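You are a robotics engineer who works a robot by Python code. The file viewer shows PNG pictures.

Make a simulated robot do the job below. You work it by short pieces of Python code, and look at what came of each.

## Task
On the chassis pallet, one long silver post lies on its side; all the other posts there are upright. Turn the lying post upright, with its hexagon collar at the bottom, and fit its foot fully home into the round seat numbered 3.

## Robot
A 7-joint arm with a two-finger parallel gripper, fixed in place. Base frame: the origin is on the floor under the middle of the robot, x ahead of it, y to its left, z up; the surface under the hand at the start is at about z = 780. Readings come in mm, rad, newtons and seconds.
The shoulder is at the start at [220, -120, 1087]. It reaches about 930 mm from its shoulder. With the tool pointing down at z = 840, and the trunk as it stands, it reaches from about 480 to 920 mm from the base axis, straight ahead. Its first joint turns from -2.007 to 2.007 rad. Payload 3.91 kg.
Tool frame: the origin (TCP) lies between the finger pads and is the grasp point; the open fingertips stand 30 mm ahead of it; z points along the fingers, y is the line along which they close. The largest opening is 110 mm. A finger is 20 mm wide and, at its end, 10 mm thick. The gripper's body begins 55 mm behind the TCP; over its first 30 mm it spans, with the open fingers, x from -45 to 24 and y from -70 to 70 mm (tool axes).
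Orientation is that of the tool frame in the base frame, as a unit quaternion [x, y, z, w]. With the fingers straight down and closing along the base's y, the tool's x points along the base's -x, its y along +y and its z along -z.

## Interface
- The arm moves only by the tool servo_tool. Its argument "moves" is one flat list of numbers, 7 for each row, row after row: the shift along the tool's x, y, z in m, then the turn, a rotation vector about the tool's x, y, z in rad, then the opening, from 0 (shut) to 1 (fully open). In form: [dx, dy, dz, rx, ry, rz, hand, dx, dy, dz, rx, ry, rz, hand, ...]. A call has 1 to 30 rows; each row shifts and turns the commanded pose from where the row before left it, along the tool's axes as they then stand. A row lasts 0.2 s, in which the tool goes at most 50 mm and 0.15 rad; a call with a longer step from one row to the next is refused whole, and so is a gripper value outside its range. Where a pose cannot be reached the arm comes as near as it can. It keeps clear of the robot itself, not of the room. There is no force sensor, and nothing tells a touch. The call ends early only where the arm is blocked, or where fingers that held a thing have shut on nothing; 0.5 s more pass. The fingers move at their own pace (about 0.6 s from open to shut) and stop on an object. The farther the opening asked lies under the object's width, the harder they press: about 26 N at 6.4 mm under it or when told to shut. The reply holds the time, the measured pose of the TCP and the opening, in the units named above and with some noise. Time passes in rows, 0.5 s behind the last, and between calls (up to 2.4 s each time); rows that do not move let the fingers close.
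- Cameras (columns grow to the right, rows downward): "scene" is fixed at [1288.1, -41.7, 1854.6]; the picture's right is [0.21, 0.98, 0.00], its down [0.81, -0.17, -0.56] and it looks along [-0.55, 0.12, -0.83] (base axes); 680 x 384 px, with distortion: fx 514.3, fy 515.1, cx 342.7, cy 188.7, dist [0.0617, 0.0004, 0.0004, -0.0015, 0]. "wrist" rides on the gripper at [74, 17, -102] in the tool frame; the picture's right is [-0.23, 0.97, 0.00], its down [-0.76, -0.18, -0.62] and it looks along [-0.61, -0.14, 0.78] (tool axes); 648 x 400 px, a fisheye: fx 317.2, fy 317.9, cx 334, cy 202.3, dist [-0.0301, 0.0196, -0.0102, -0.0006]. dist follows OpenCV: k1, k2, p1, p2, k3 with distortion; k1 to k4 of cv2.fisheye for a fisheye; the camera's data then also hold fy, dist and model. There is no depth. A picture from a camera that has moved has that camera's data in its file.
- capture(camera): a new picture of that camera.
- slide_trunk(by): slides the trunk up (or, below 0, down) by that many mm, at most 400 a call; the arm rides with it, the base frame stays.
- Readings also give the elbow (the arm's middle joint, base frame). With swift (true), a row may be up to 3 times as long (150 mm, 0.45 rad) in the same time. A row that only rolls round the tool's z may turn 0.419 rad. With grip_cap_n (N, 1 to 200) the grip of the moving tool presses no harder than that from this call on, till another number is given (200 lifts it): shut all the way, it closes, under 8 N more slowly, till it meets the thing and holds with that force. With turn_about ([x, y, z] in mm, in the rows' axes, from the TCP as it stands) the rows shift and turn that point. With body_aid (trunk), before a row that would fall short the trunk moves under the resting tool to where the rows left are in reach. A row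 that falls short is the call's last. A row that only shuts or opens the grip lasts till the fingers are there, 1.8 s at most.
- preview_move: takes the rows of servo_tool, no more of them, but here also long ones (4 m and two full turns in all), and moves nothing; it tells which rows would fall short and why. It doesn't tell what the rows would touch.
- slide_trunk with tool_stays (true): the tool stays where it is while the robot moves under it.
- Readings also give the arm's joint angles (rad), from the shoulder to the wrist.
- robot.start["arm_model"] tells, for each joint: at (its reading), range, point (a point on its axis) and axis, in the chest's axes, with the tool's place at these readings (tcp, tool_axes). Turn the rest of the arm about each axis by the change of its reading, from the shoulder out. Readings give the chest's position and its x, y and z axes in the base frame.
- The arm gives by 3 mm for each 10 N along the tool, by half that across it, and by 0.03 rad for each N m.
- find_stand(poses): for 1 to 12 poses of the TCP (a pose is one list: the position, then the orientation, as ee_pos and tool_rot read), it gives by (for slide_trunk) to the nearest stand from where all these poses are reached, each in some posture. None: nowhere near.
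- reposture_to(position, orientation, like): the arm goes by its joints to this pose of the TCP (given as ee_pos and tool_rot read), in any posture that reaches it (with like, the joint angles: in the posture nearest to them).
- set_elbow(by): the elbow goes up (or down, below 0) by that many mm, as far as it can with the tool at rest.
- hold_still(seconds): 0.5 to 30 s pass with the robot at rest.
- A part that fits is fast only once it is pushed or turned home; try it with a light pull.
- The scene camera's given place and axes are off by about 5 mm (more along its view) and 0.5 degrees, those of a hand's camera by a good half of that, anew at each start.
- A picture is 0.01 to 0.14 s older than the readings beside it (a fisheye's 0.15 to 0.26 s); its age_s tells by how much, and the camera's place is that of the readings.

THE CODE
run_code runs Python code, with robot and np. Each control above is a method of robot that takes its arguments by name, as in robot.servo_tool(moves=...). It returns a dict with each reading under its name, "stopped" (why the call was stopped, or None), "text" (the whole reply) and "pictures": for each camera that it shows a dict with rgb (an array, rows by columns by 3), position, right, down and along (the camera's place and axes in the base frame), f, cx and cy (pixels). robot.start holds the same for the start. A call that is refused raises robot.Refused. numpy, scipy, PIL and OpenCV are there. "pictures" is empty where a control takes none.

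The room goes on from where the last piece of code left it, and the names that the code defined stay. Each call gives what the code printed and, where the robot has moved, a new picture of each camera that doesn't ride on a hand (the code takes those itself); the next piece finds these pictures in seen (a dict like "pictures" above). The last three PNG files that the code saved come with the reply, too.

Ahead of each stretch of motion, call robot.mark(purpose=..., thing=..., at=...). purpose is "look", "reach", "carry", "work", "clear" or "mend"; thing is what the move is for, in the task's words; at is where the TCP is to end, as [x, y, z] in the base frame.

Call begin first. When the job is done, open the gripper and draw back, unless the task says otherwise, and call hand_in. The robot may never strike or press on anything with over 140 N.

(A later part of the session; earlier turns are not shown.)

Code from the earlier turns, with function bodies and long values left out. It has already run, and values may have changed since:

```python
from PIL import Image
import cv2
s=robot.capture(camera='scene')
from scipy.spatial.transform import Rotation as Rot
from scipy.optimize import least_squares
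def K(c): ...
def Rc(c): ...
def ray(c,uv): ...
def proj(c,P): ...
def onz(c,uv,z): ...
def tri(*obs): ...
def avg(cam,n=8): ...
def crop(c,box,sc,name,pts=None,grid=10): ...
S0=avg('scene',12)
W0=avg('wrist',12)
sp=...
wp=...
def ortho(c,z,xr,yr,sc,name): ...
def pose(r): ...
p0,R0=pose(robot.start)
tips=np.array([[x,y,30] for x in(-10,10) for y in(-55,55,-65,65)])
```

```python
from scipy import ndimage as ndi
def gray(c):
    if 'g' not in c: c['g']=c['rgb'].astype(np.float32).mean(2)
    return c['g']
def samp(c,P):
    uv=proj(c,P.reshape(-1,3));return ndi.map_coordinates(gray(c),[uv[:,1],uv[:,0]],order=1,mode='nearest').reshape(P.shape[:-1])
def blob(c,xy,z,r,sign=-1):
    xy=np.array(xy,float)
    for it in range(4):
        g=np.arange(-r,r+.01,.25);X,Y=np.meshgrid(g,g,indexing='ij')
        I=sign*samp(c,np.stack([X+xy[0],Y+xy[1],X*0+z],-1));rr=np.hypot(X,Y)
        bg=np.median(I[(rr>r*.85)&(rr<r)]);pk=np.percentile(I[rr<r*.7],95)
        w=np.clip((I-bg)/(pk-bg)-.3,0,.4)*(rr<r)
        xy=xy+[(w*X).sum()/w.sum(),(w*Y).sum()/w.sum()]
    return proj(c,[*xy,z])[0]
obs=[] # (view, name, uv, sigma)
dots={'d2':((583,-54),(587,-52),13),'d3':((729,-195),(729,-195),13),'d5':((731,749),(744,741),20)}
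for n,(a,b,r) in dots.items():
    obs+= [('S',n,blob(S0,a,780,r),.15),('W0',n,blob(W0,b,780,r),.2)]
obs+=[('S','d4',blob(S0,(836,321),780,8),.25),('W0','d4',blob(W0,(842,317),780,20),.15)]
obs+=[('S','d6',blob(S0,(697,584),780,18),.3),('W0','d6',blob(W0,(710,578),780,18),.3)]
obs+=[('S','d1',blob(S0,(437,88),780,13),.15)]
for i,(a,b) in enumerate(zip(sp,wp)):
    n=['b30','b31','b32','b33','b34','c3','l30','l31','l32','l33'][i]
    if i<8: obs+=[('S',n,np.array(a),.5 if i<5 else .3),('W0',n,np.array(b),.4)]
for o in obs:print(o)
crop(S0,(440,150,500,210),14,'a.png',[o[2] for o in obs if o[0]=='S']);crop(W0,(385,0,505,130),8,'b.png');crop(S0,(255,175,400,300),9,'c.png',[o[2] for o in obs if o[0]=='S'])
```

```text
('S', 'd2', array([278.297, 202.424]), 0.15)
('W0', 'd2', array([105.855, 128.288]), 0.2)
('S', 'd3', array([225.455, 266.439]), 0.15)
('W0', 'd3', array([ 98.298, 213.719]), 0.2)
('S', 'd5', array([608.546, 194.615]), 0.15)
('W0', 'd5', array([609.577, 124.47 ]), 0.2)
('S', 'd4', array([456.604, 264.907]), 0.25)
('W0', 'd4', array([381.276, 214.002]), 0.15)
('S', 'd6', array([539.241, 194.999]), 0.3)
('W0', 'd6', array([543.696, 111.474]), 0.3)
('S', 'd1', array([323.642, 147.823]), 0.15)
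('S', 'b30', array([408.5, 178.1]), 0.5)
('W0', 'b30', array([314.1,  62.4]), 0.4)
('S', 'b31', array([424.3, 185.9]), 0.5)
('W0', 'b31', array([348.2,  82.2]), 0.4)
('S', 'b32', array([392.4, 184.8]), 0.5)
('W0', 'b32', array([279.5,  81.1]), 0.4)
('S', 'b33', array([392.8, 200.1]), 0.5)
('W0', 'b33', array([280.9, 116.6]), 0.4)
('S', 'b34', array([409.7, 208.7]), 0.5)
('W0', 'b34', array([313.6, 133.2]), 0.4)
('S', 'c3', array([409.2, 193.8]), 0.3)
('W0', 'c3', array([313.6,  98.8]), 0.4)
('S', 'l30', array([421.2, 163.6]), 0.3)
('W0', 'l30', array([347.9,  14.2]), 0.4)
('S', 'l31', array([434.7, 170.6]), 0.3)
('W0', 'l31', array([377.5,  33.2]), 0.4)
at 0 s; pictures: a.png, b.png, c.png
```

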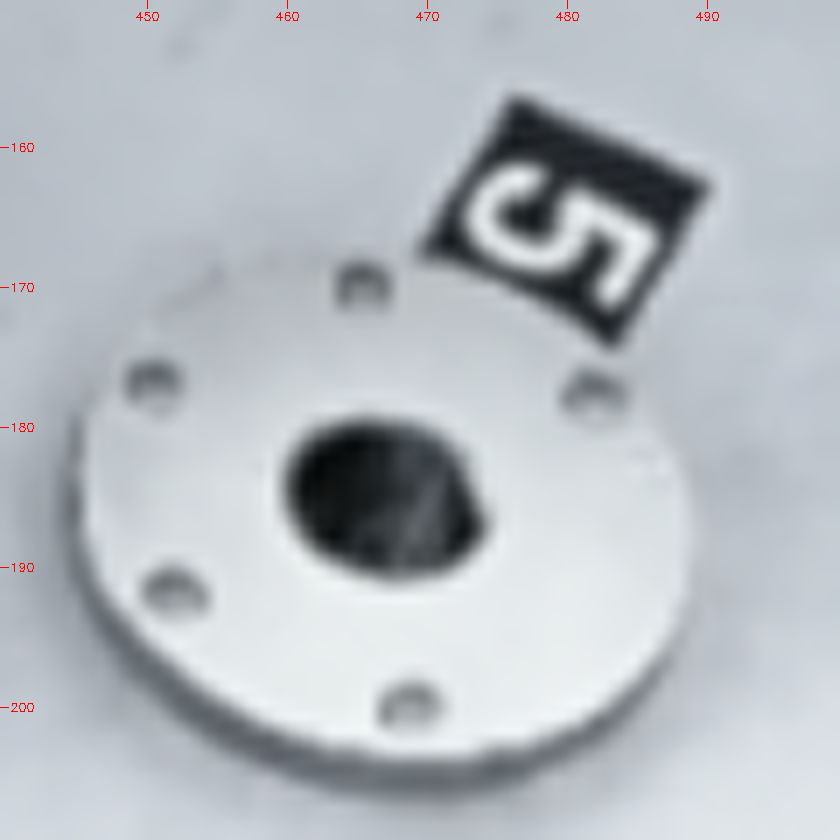

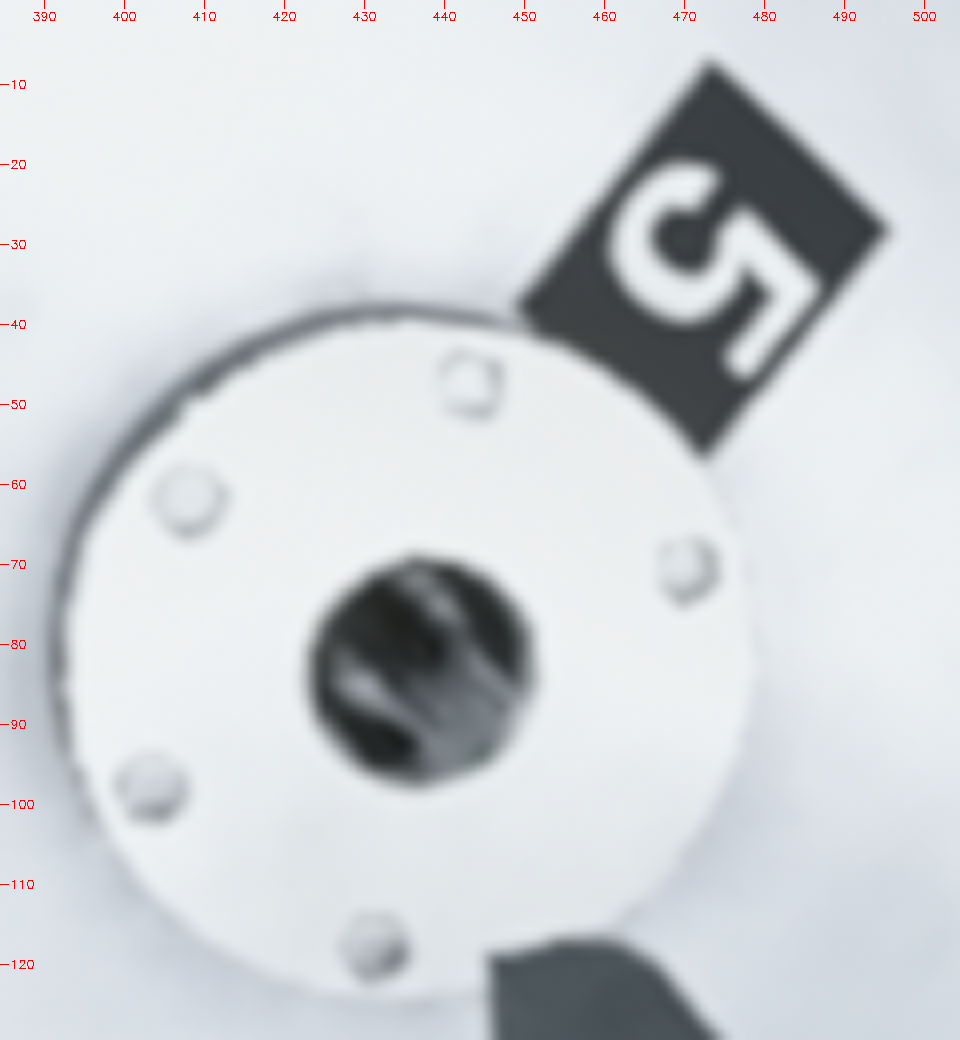

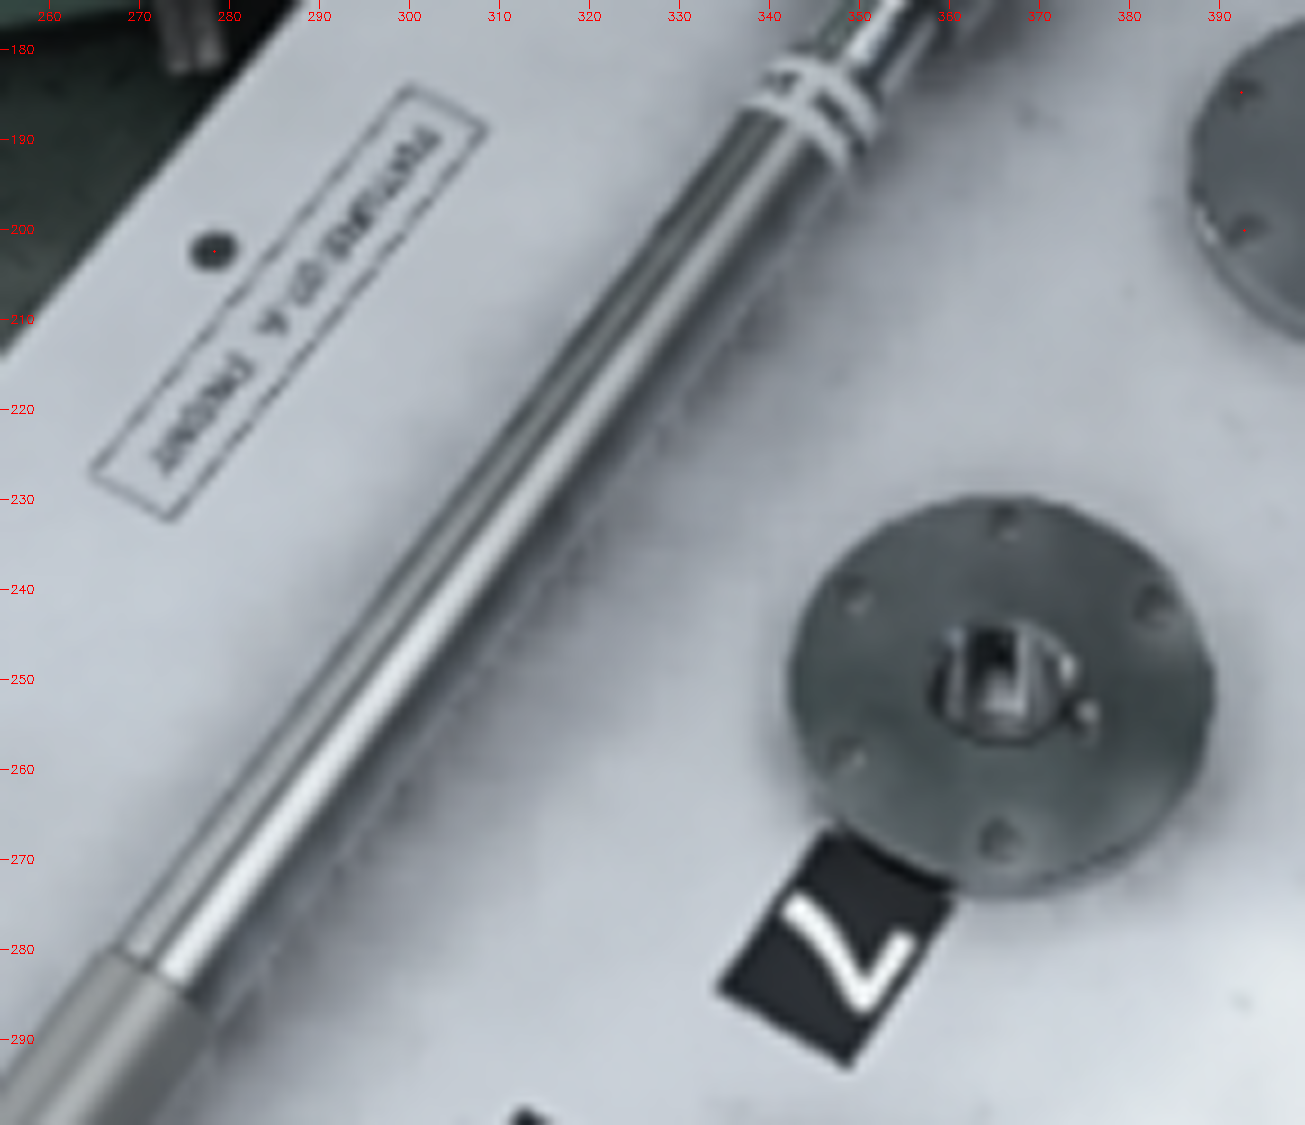

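```python
crop(W0,(85,80,205,290),7,'d.png',[o[2] for o in obs if o[0]=='W0'])
```

```text
at 0 s; pictures: d.png
```

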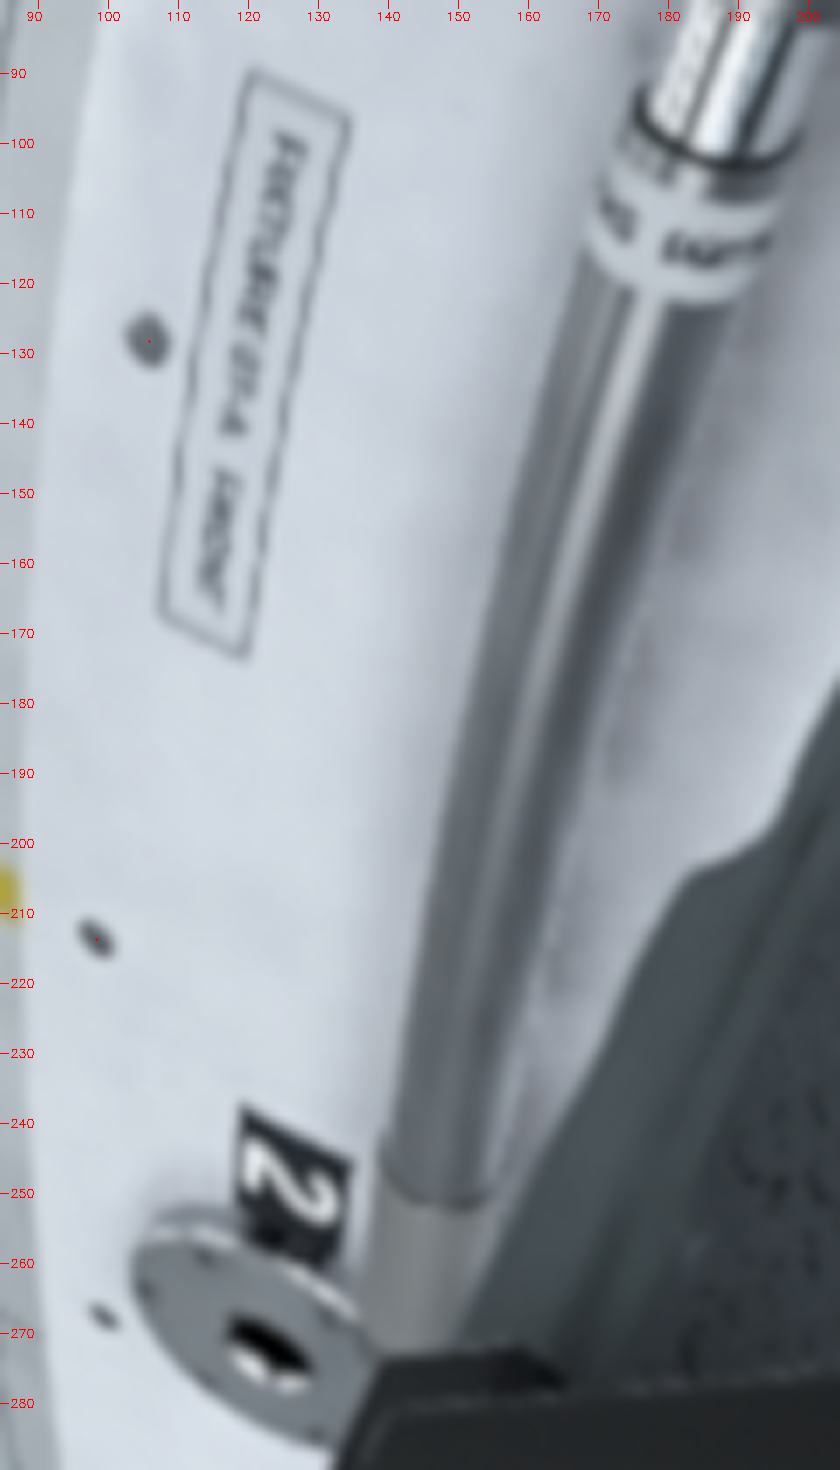

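```python
obs=[o for o in obs if not(o[0]=='W0' and o[1]=='d5')]
obs+=[('W0','d5',np.array((612.3,122.3)),.5)]
man={'f0':((299.9,184.1),(120.4,89.2)),'f1':((308.8,188.7),(134.6,96.8)),'f2':((273.4,232.6),(119.6,173.9)),'f3':((264.4,226.9),(107.2,167.4)),
'l50':((476.1,156.1),(473.3,6.6)),'l51':((490.5,162.7),(496.1,28.3)),'l20':((232.4,291.4),(118.9,236.9)),'l21':((246.4,300.6),(135.1,245.5)),'l70':((348.7,293.3),(233.7,244.3)),'d7':((161.5,342.5),(99.4,267.6)),'c5':((467.1,185.1),(437.1,83.4))}
for n,(a,b) in man.items(): obs+=[('S',n,np.array(a),.3),('W0',n,np.array(b),.35)]
# tool-fixed observations: (view, pose key, tool point, uv, sigma)
tobs=[('W0','W0',(10,-55.1,30),(224.5,164.5),1.),('W0','W0',(-10,-55.1,30),(237.5,194),1.5),('W0','W0',(10,55.1,30),(445.3,118.7),1.),('W0','W0',(-10,55.1,30),(447.3,153.1),1.),
('S','W0',(-10,-55.1,30),(405.4,126.4),.5),('S','W0',(-10,55.1,30),(455.0,117.5),.5),('S','W0',(10,55.1,30),(452.2,110.8),.6)]
views={'W0':(p0,R0,W0)}
tw0=np.array([74,17,-102.]);Rw0=Rot.from_matrix(R0.T@Rc(W0)).as_matrix()
def mk(c,pos,R):
    d=dict(c);d['position']=pos;d['right'],d['down'],d['along']=R.T;return d
RS=Rot.from_matrix(Rc(S0)).as_matrix();PS=S0['position'].copy()
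rv=lambda v:Rot.from_rotvec(v).as_matrix()
def BA(verbose=True):
    global cal,feat
    names=sorted({o[1] for o in obs});vk=list(views)
    init={}
    for v,n,uv,sg in obs:
        if n not in init: init[n]=onz(S0 if v=='S' else views[v][2],uv,785)[0][:2]
    x0=np.r_[np.zeros(12),782,795,797,np.zeros(6*len(vk)),np.concatenate([init[n] for n in names])]
    def un(x):
        cams={'S':mk(S0,PS+x[:3],rv(x[3:6]*1e-3)@RS)};T={}
        for i,k in enumerate(vk):
            e=x[15+6*i:21+6*i];p=views[k][0]+e[:3];R=rv(e[3:]*1e-3)@views[k][1];T[k]=(p,R)
            cams[k]=mk(W0,p+R@(tw0+x[6:9]),R@rv(x[9:12]*1e-3)@Rw0)
        F={n:np.r_[x[15+6*len(vk)+2*i:][:2],x[13] if n[0]=='c' else x[14] if n[0]=='b' else x[12]] for i,n in enumerate(names)}
        return cams,T,F
    def res(x):
        cams,T,F=un(x)
        r=[(proj(cams[v],F[n])[0]-uv)/sg for v,n,uv,sg in obs]
        r+=[(proj(cams[v],T[k][0]+T[k][1]@np.array(P))[0]-uv)/sg for v,k,P,uv,sg in tobs]
        r+=[(RS.T@x[:3])/[4,4,8],x[3:6]/7,x[6:9]/2.2,x[9:12]/4.5,[(x[12]-780)/6]]
        r+=[x[15+6*i:21+6*i]/[.4,.4,.4,1.5,1.5,1.5] for i in range(len(vk))]
        return np.concatenate(r)
    o=least_squares(res,x0,loss='soft_l1',f_scale=2);x=o.x;sd=np.sqrt(np.diag(np.linalg.inv(o.jac.T@o.jac)))
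    cal=x[:15];cams,T,feat=un(x)
    print('cost',o.cost,len(o.fun)-len(x));print(cal);print(sd[:15])
    if verbose:
        for ob,r in zip(obs+tobs,o.fun[:2*len(obs+tobs)].reshape(-1,2)):
            if np.abs(r).max()>1.5: print(ob[:3],r)
    print('c3',feat['c3'],sd[15+6*len(vk)+2*names.index('c3'):][:2])
    return cams,T
def SC(c): return mk(c,PS+cal[:3],rv(cal[3:6]*1e-3)@RS)
def WC(c,p,R): return mk(c,p+R@(tw0+cal[6:9]),R@rv(cal[9:12]*1e-3)@Rw0)
cams,T=BA()
Sc=SC(S0);Wc=WC(W0,*T['W0'])
# hex corners (top flat), foot side / shaft side
for a,b in [((359.0,151.8),(188.3,37.8)),((356.2,155.2),(184,47.8)),((369.6,157.0),(213.3,49.5)),((367,160.8),(209.8,60.7)),((375.6,166.8),(235.6,50.2)),((373.3,170),(231.3,60))]: print(tri((Sc,a),(Wc,b)))
print(onz(Sc,[(243,323.3)],cal[12]+18))
```

```text
cost 16.137894008519844 60
[ -9.637   1.393 -10.707  -3.857  -3.692 -10.095   1.744   0.188   0.073  -1.201   0.43   -1.884 780.658 791.666 793.64 ]
[4.16  2.981 5.665 2.12  2.502 3.147 0.542 0.478 0.656 1.738 2.299 3.134 1.98  2.004 1.968]
('S', 'd6', array([539.241, 194.999])) [0.54  2.174]
c3 [639.127 266.279 791.666] [0.904 0.776]
(array([521.499, 168.272, 837.741]), [0.2, 0.2])
(array([529.622, 159.264, 836.842]), [0.3, 0.3])
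(array([543.194, 189.842, 838.042]), [0.3, 0.3])
(array([552.853, 181.296, 837.206]), [0.8, 0.8])
(array([555.096, 202.73 , 809.979]), [0.4, 0.4])
(array([563.939, 194.605, 810.716]), [0.3, 0.3])
[[ 875.076 -164.27   798.658]]
at 0 s; pictures: none, as the robot has not moved
```

```python
A0=np.array([531.9,179.5,809.4]);B0=np.array([875.1,-164.3,798.7]);u0=(B0-A0)/np.linalg.norm(B0-A0)
def side(c,A,u,sr,wr,sc):
    n=np.cross(u,c['position']-A);n/=np.linalg.norm(n)
    ss=np.arange(sr[0],sr[1],1/sc);ws=np.arange(-wr,wr,1/sc);Wg,Sg=np.meshgrid(ws,ss,indexing='ij')
    uv=proj(c,(A+Sg[...,None]*u+Wg[...,None]*n).reshape(-1,3)).reshape(Sg.shape+(2,)).astype(np.float32)
    im=cv2.remap(c['rgb'],uv[...,0],uv[...,1],cv2.INTER_CUBIC)
    st=10 if sc>5 else 20
    for s_ in range(int(np.ceil(sr[0]/st))*st,sr[1],st):
        X=int((s_-sr[0])*sc);cv2.line(im,(X,0),(X,10),(255,0,0),1);cv2.putText(im,str(s_),(X-12,24),0,.4,(255,0,0),1)
        for w_ in (-20,-15,0,15,20): cv2.circle(im,(X,int((w_+wr)*sc)),1,(255,0,0),-1)
    return im
Image.fromarray(np.vstack([side(c,A0,u0,(-70,130),40,8) for c in(Sc,Wc)])).save('a.png')
Image.fromarray(np.vstack([side(c,A0,u0,(-70,510),40,3) for c in(Sc,Wc)])).save('b.png')
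ortho(Wc,791.7,(609,669),(236,296),14,'c.png')
```

```text
at 0 s; pictures: a.png, b.png, c.png
```

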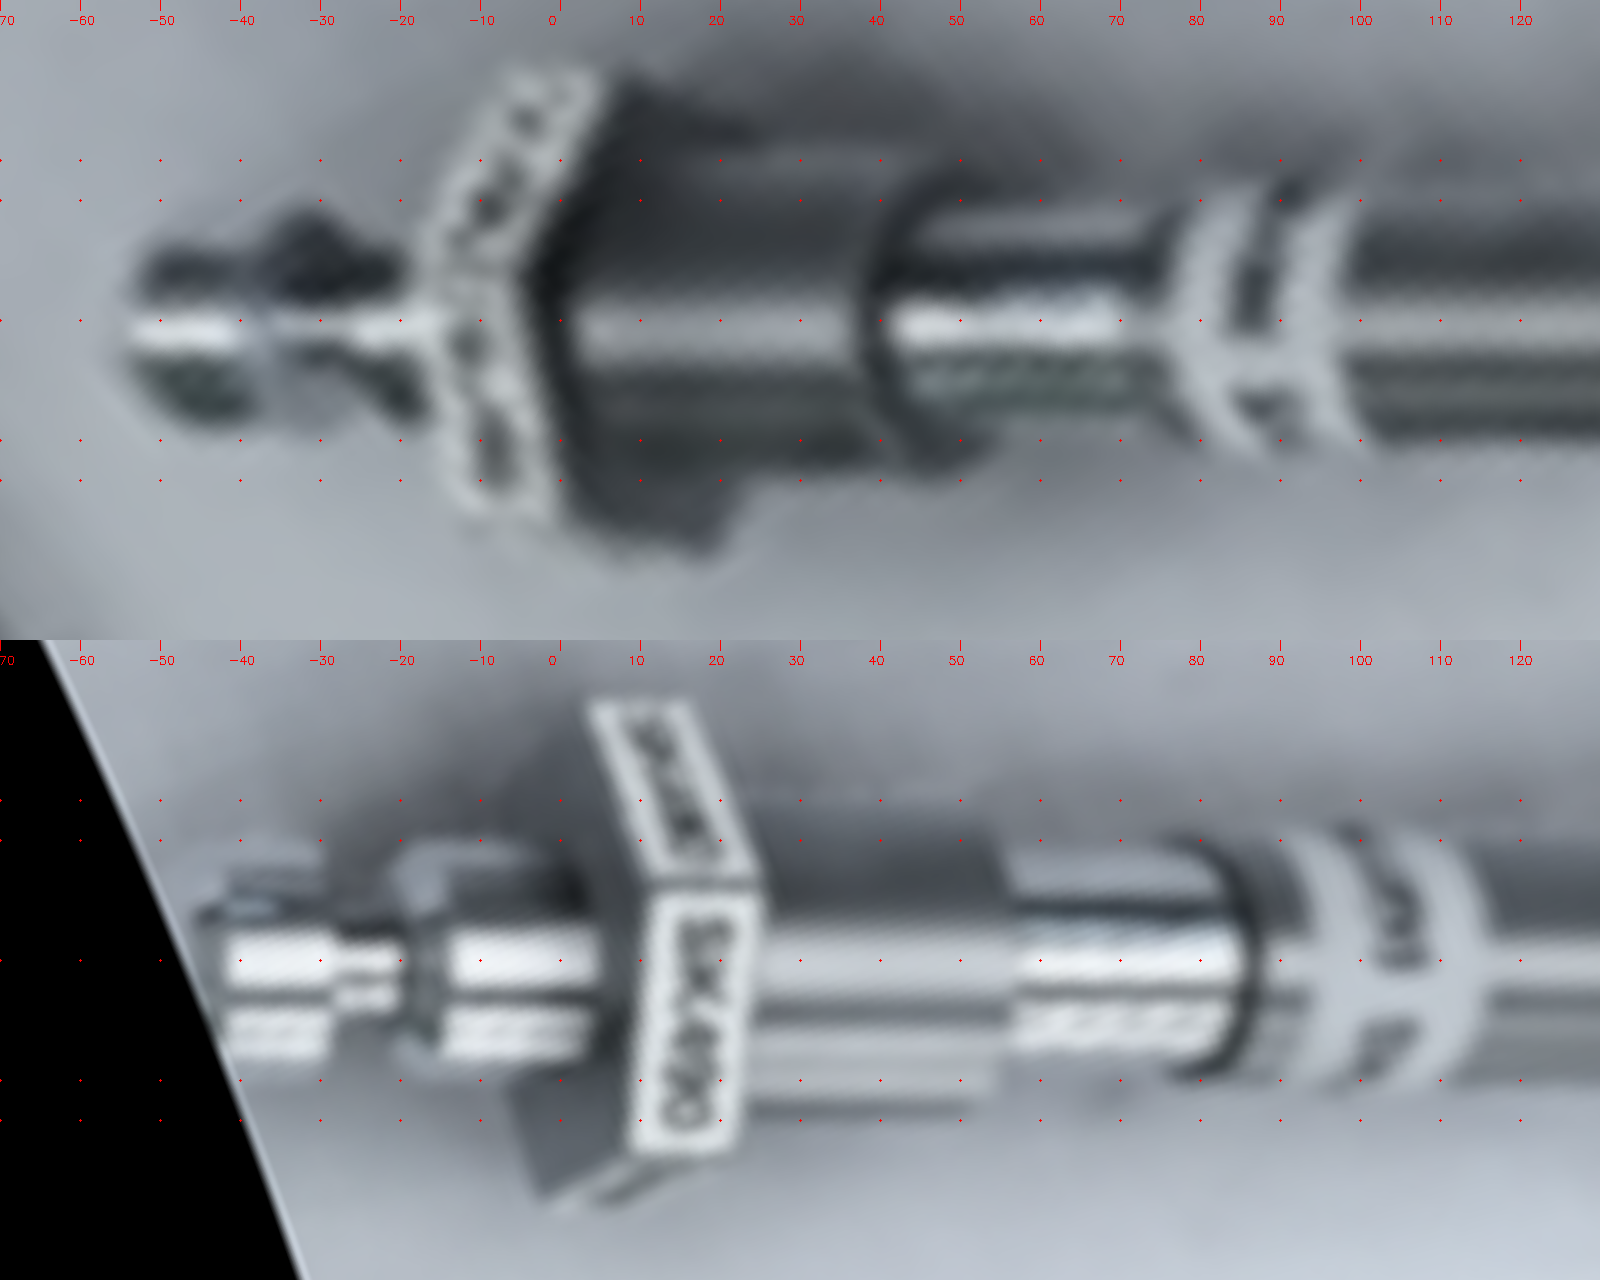

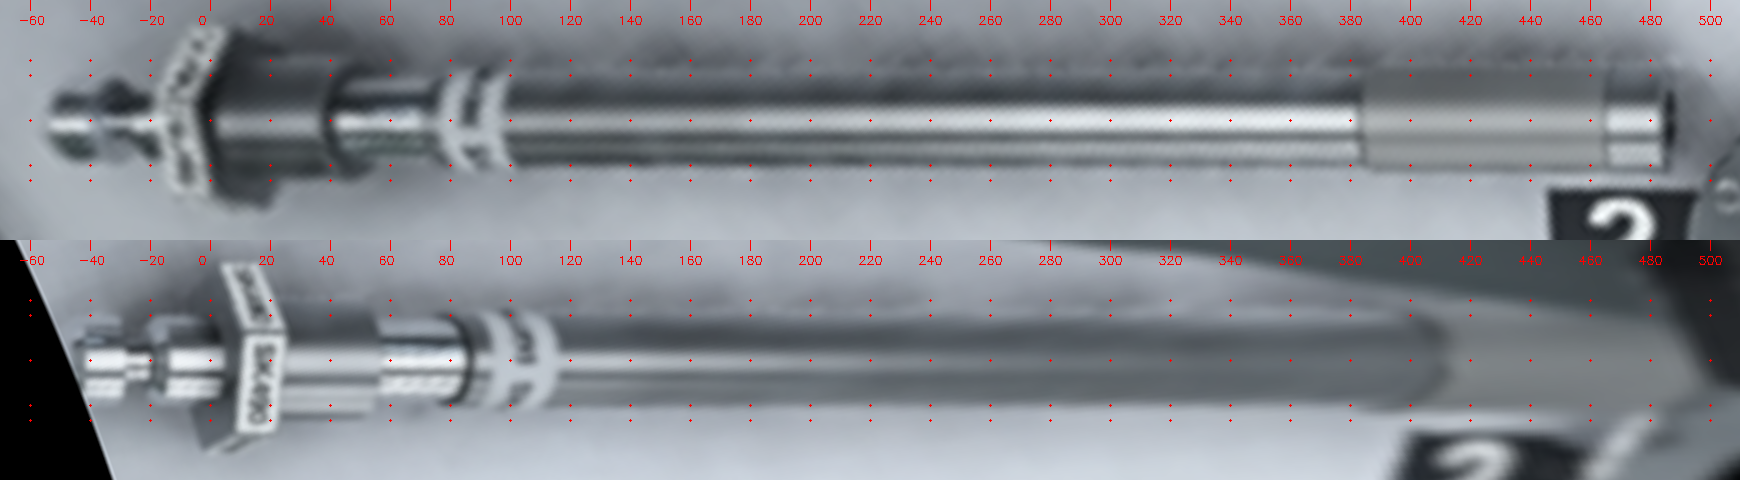

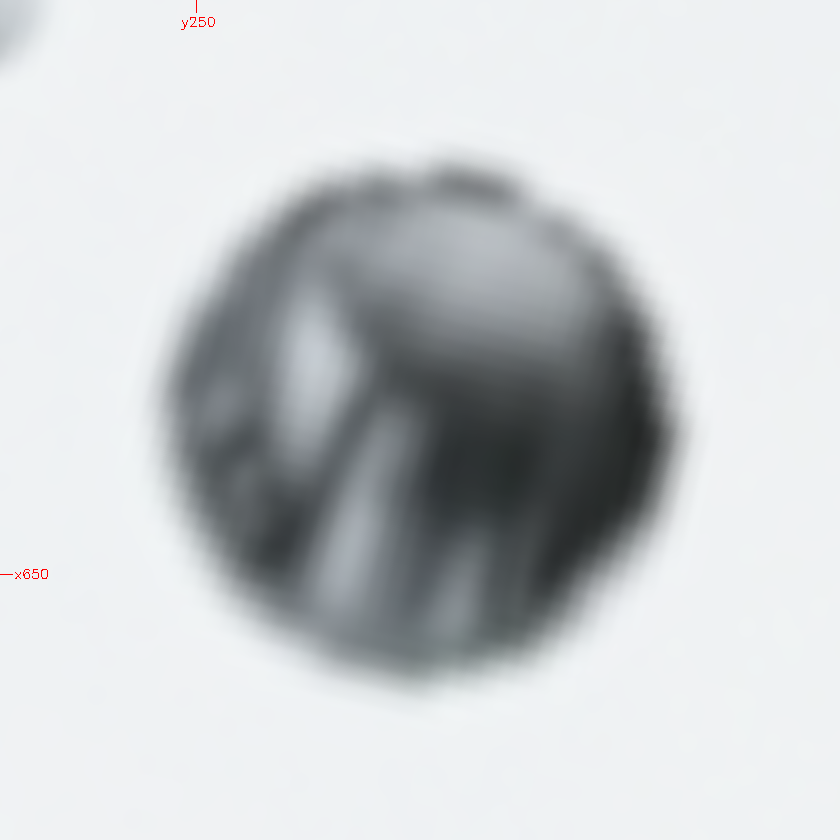

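```python
AM=robot.start['arm_model']
def fk(q,chest=np.array(robot.start['chest position'])):
    R=np.eye(3);t=np.zeros(3);pts=[]
    for i in range(7):
        a=np.array(AM['axis'][i]);a=a/np.linalg.norm(a);p=np.array(AM['point'][i]);pts.append(R@p+t+chest)
        Ri=rv(a*(q[i]-AM['at'][i]));t=t+R@(p-Ri@p);R=R@Ri
    return R@np.array(AM['tcp'])+t+chest,R@np.array(AM['tool_axes']).T,np.array(pts)
lg=lambda R:Rot.from_matrix(R).as_rotvec()
def ik(p,R,q0,chest=np.array(robot.start['chest position'])):
    lo,hi=np.array(AM['range']).T
    def f(q):
        a,b,_=fk(q,chest);return np.r_[(a-p),300*lg(b@R.T),3*(q-q0)]
    o=least_squares(f,np.clip(q0,lo+1e-3,hi-1e-3),bounds=(lo,hi));return o.x,np.linalg.norm(o.fun[:6])
def rows_from(p,R,path):
    out=[]
    for q,Q,g in path:
        out+=list(R.T@(q-p)/1000)+list(lg(R.T@Q))+[g];p,R=q,Q
    return [float(v) for v in out]
Rz=lambda d:rv([0,0,np.radians(d)])
Ry=lambda d:rv([0,np.radians(d),0])
def Rgrasp(th,u=None):
    u=u0 if u is None else u
    x=-u;y=np.cross([0,0,-1.],x);y/=np.linalg.norm(y);return np.c_[x,y,np.cross(x,y)]@Ry(th)
def Rplace(h,th):
    x=np.array([0,0,-1.]);z=Rz(h)[:,0];return np.c_[x,np.cross(z,x),z]@Ry(th)
sg=208;G=A0+u0*sg;C3=feat['c3'].copy();print(G)
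q0=np.array(robot.start['joint angles'])
for th in(0,15,25):
  qg=q0
  for t in np.linspace(0,1,6)[1:]: qg,e=ik(p0+(G-p0)*t,R0@rv(t*lg(R0.T@Rgrasp(th))),qg)
  print('th',th,'grasp',qg,e)
  for h in(-20,0,20,43,65):
    q=qg;mn=9;E=0
    for t in np.linspace(0,1,16)[1:]:
        R=Rz((h+45.05)*t)@Rgrasp(th)@Ry(-91.26*t);p=G+(C3+[0,0,sg+70]-G)*[t,t,np.sin(t*np.pi/2)]
        q,e=ik(p,R,q);mn=min(mn,abs(q[5]));E=max(E,e)
    q2,e2=ik(C3+[0,0,sg],Rplace(h,th),q)
    print('  h',h,q,round(mn,2),round(E,1),q2,round(e2,1))
print(robot.preview_move(moves=rows_from(p0,R0,[(G,Rgrasp(15),1),(G+[0,0,150],Rgrasp(15)@Ry(-30),1),(C3+[0,0,sg+70],Rplace(10,15),1),(C3+[0,0,sg],Rplace(10,15),1)]))['text'])
```

```text
[678.814  32.329 804.82 ]
th 0 grasp [-0.293  0.868  0.026  1.864  0.     0.421  1.096] 0.00594753563451422
  h -20 [-1.89   1.297 -1.26   1.793 -0.748  0.626  2.201] 0.41 0.0 [-1.868  1.425 -1.189  1.765 -0.699  0.626  2.295] 0.0
  h 0 [-1.749  0.918 -0.898  2.042 -1.841  0.808  3.002] 0.09 1.0 [-1.373  0.886 -0.381  2.014 -1.948  1.192  3.002] 0.2
  h 20 [-1.955  1.498 -1.471  2.222  0.174 -0.623  1.359] 0.02 0.2 [-1.955  1.663 -1.367  2.191  0.352 -0.614  1.379] 0.0
  h 43 [-1.713  1.187 -1.27   2.3    0.04  -1.288  1.079] 0.03 0.0 [-1.663  1.329 -1.127  2.268  0.213 -1.354  1.066] 0.0
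  h 65 [-1.3    0.878 -0.941  2.224 -0.426 -1.632  0.724] 0.03 0.0 [-1.23   1.042 -0.826  2.193 -0.314 -1.739  0.676] 0.0
th 15 grasp [-0.09   0.931  0.178  1.758  0.163  0.623  0.854] 0.006933403662681839
  h -20 [-1.712  0.891 -0.898  1.786 -1.011  0.781  2.242] 0.56 0.0 [-1.692  1.037 -0.864  1.786 -1.001  0.725  2.373] 0.0
  h 0 [-1.932  1.08  -1.281  2.026 -1.611  0.194  2.849] 0.16 0.3 [-1.717  0.957 -0.874  2.027 -1.804  0.555  3.002] 0.3
  h 20 [-1.945  1.31  -1.509  2.199 -0.353 -0.564  1.609] 0.06 0.0 [-1.929  1.49  -1.415  2.199 -0.185 -0.606  1.645] 0.0
  h 43 [-1.675  0.868 -1.199  2.273 -0.306 -1.013  0.928] 0.06 0.1 [-1.603  1.042 -1.076  2.274 -0.148 -1.142  0.922] 0.0
  h 65 [-1.084  0.569 -0.641  2.201 -0.733 -1.142  0.575] 0.01 0.1 [-1.04   0.752 -0.585  2.201 -0.624 -1.292  0.491] 0.0
th 25 grasp [-0.002  0.993  0.233  1.675  0.246  0.779  0.743] 0.007587243908245207
  h -20 [-1.52   0.71  -0.628  1.766 -1.052  0.859  2.171] 0.66 0.0 [-1.516  0.85  -0.622  1.784 -1.076  0.782  2.322] 0.0
  h 0 [-1.585  0.617 -0.719  1.991 -1.559  0.555  2.459] 0.53 0.0 [-1.542  0.767 -0.664  2.01  -1.727  0.555  2.748] 0.0
  h 20 [-1.26   0.449 -0.403  2.15  -2.344  0.577  2.846] 0.24 0.2 [-1.14   0.599 -0.26   2.17  -2.454  0.735  3.002] 0.0
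  h 43 [-1.589  0.642 -1.056  2.218 -0.484 -0.733  0.842] 0.08 0.1 [-1.523  0.835 -0.972  2.239 -0.342 -0.903  0.828] 0.0
  h 65 [-0.626  0.419 -0.067  2.153 -0.871 -0.712  0.496] 0.01 0.0 [-0.648  0.584 -0.093  2.172 -0.736 -0.854  0.328] 0.0
every row is in reach
at 0 s; pictures: scene
```

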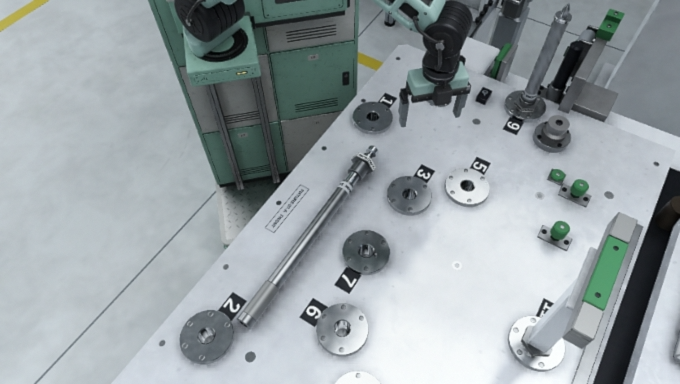

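```python
cmd=[p0.copy(),R0.copy(),1.0];log=[]
def ease(n,a=.3):
    t=np.linspace(0,1,2001);v=np.minimum(1,np.minimum(t,1-t)/a);v=np.sin(v*np.pi/2);s_=np.cumsum(v);s_=(s_-s_[0])/(s_[-1]-s_[0])
    return np.interp(np.linspace(0,1,n+1)[1:],t,s_)
def run(path,**kw):
    global last
    m=rows_from(cmd[0],cmd[1],path);r=robot.servo_tool(moves=m,**kw);last=r
    cmd[:]=[path[-1][0].copy(),path[-1][1].copy(),path[-1][2]]
    p,R=pose(r);log.append((cmd[0],cmd[1],r))
    print(r['text']);print('stopped',r['stopped'],'dp',p-cmd[0],'dr(mrad)',1e3*lg(R@cmd[1].T));return r
def steps(path):
    m=np.array(rows_from(cmd[0],cmd[1],path)).reshape(-1,7);return np.linalg.norm(m[:,:3],axis=1).max()*1e3,np.linalg.norm(m[:,3:6],axis=1).max()
def line(p,R,g,n):
    a,A,g0=cmd;return [(a+(p-a)*t,A@rv(t*lg(A.T@R)),g0+(g-g0)*t) for t in ease(n)]
def bez(P,t):
    P=[np.array(x,float) for x in P]
    while len(P)>1:P=[a+(b-a)*t for a,b in zip(P,P[1:])]
    return P[0]
TH=20;Rg=Rgrasp(TH);Pg=G-Rg[:,2]*13.5;Ppre=Pg-Rg[:,2]*80
print(Pg,Ppre)
path=[(bez([p0,Ppre-Rg[:,2]*70+[-30,45,0],Ppre],t),R0@rv(t*lg(R0.T@Rg)),1-.35*t) for t in ease(15)]
print(steps(path));print(robot.preview_move(moves=rows_from(cmd[0],cmd[1],path))['text'])
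robot.mark(purpose='reach',thing='the lying silver post',at=[float(v) for v in Pg])
r1=run(path)
W1=avg('wrist',10);S1=avg('scene',10);p1,R1=pose(r1)
print(R1.T@(W1['position']-p1),1e3*lg(R1.T@Rc(W1)@Rw0.T))
crop(W1,(0,0,648,400),2.5,'a.png',grid=50)
```

```text
[682.273  28.864 817.401] [702.768   8.333 891.955]
(np.float64(40.40304563560928), np.float64(0.07367311259118299))
every row is in reach
t: 4.2
ee_pos: [701.1, 7.1, 892.8]
tool_rot: [0.376, 0.909, 0.07, -0.167]
gripper_width: 72.1
joint angles: [-0.045, 0.799, 0.136, 1.681, 0.25, 0.901, 0.756]
elbow: [518.5, -100.7, 1327.6]
joints allow a turn about the tool's z of: [2.793, -4.712]
trunk travel left (down, up): [-662.0, 328.0]
chest position: [223.3, -1.3, 1085.8]
chest axes: [[1.0, 0.0, -0.0011], [0.0, 1.0, 0.0004], [0.0011, -0.0004, 1.0]]
stopped None dp [-1.668 -1.233  0.845] dr(mrad) [-3.773 -6.142  1.536]
[  72.724   17.127 -104.099] [-0.912  3.268  0.706]
at 4 s; pictures: scene, a.png
```

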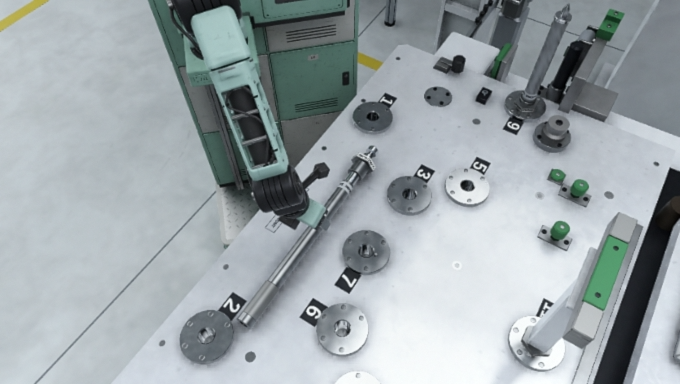

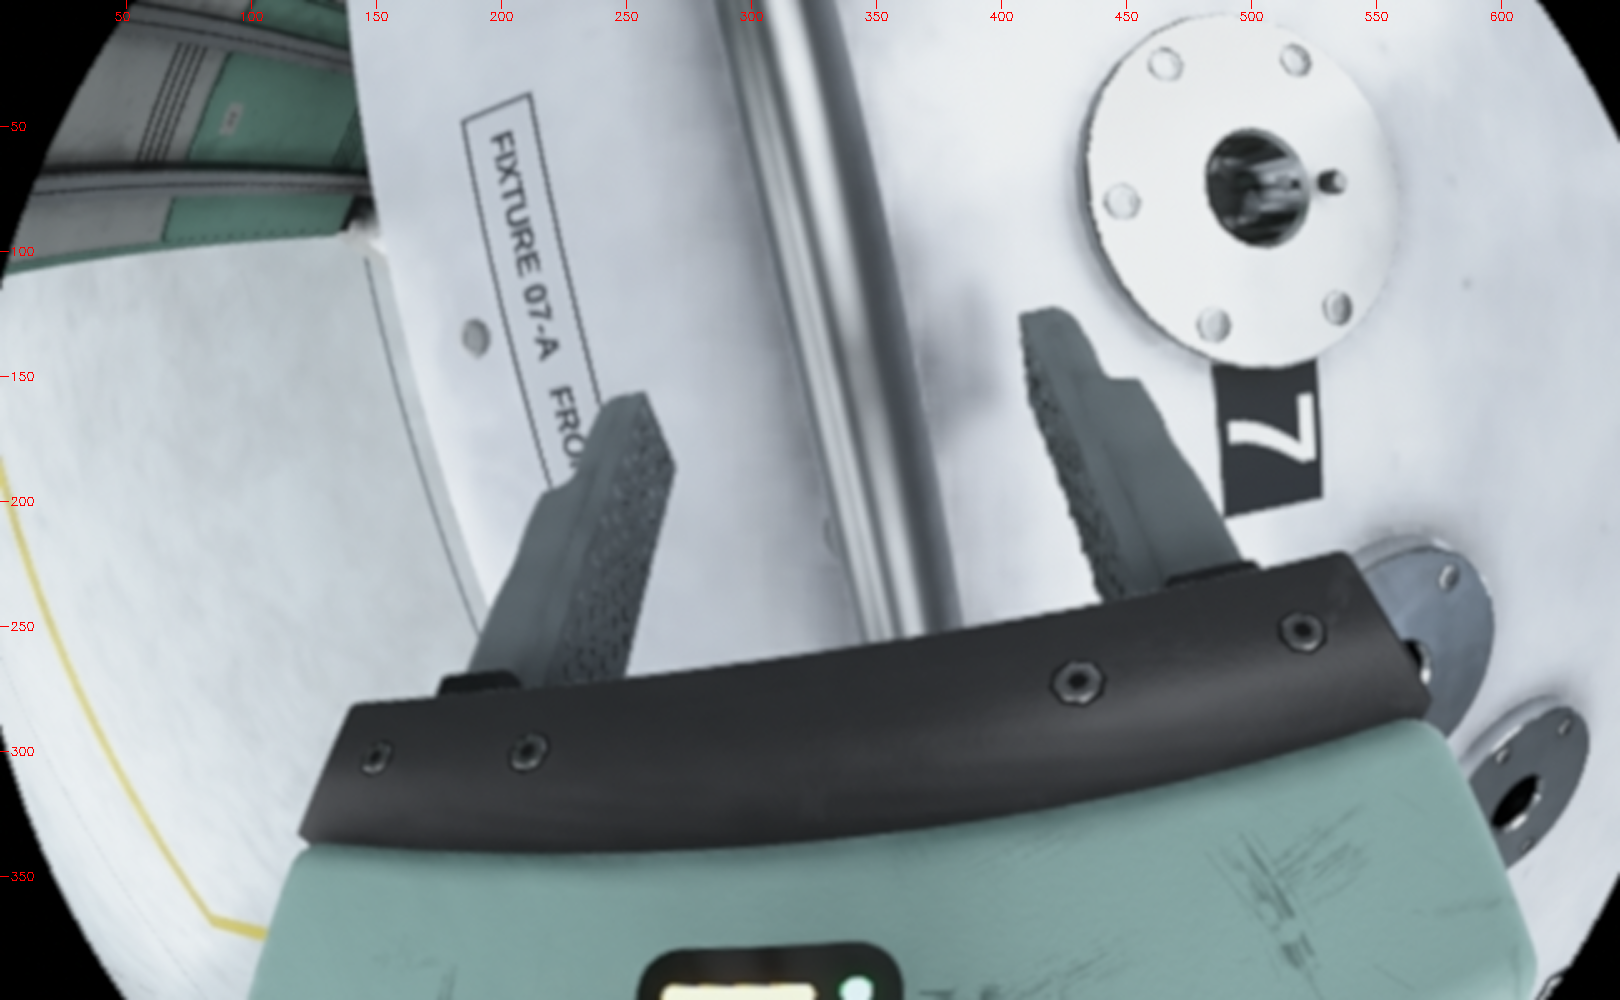

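```python
print(cmd[1].T@(W1['position']-cmd[0]),1e3*lg(cmd[1].T@Rc(W1)@Rw0.T))
print(fk(np.array(r1['joint angles']),np.array(r1['chest position']))[0],fk(q0)[0])
W1c=WC(W1,p1,R1)
pp=proj(W1c,[feat[n] for n in('f0','f1','d2','l70')]);print(pp)
crop(W1,(170,20,290,200),7,'a.png',pp);crop(W1,(400,40,560,220),7,'b.png',pp)
Image.fromarray(side(W1c,A0,u0,(110,330),40,7)).save('c.png')
```

```text
[  74.078   14.821 -104.28 ] [-1.92  -3.74  -1.339]
[703.635   5.986 892.825] [ 595.161  299.509 1040.714]
[[187.93   47.533]
 [215.946  36.844]
 [192.785 135.337]
 [530.152 199.706]]
at 4 s; pictures: a.png, b.png, c.png
```

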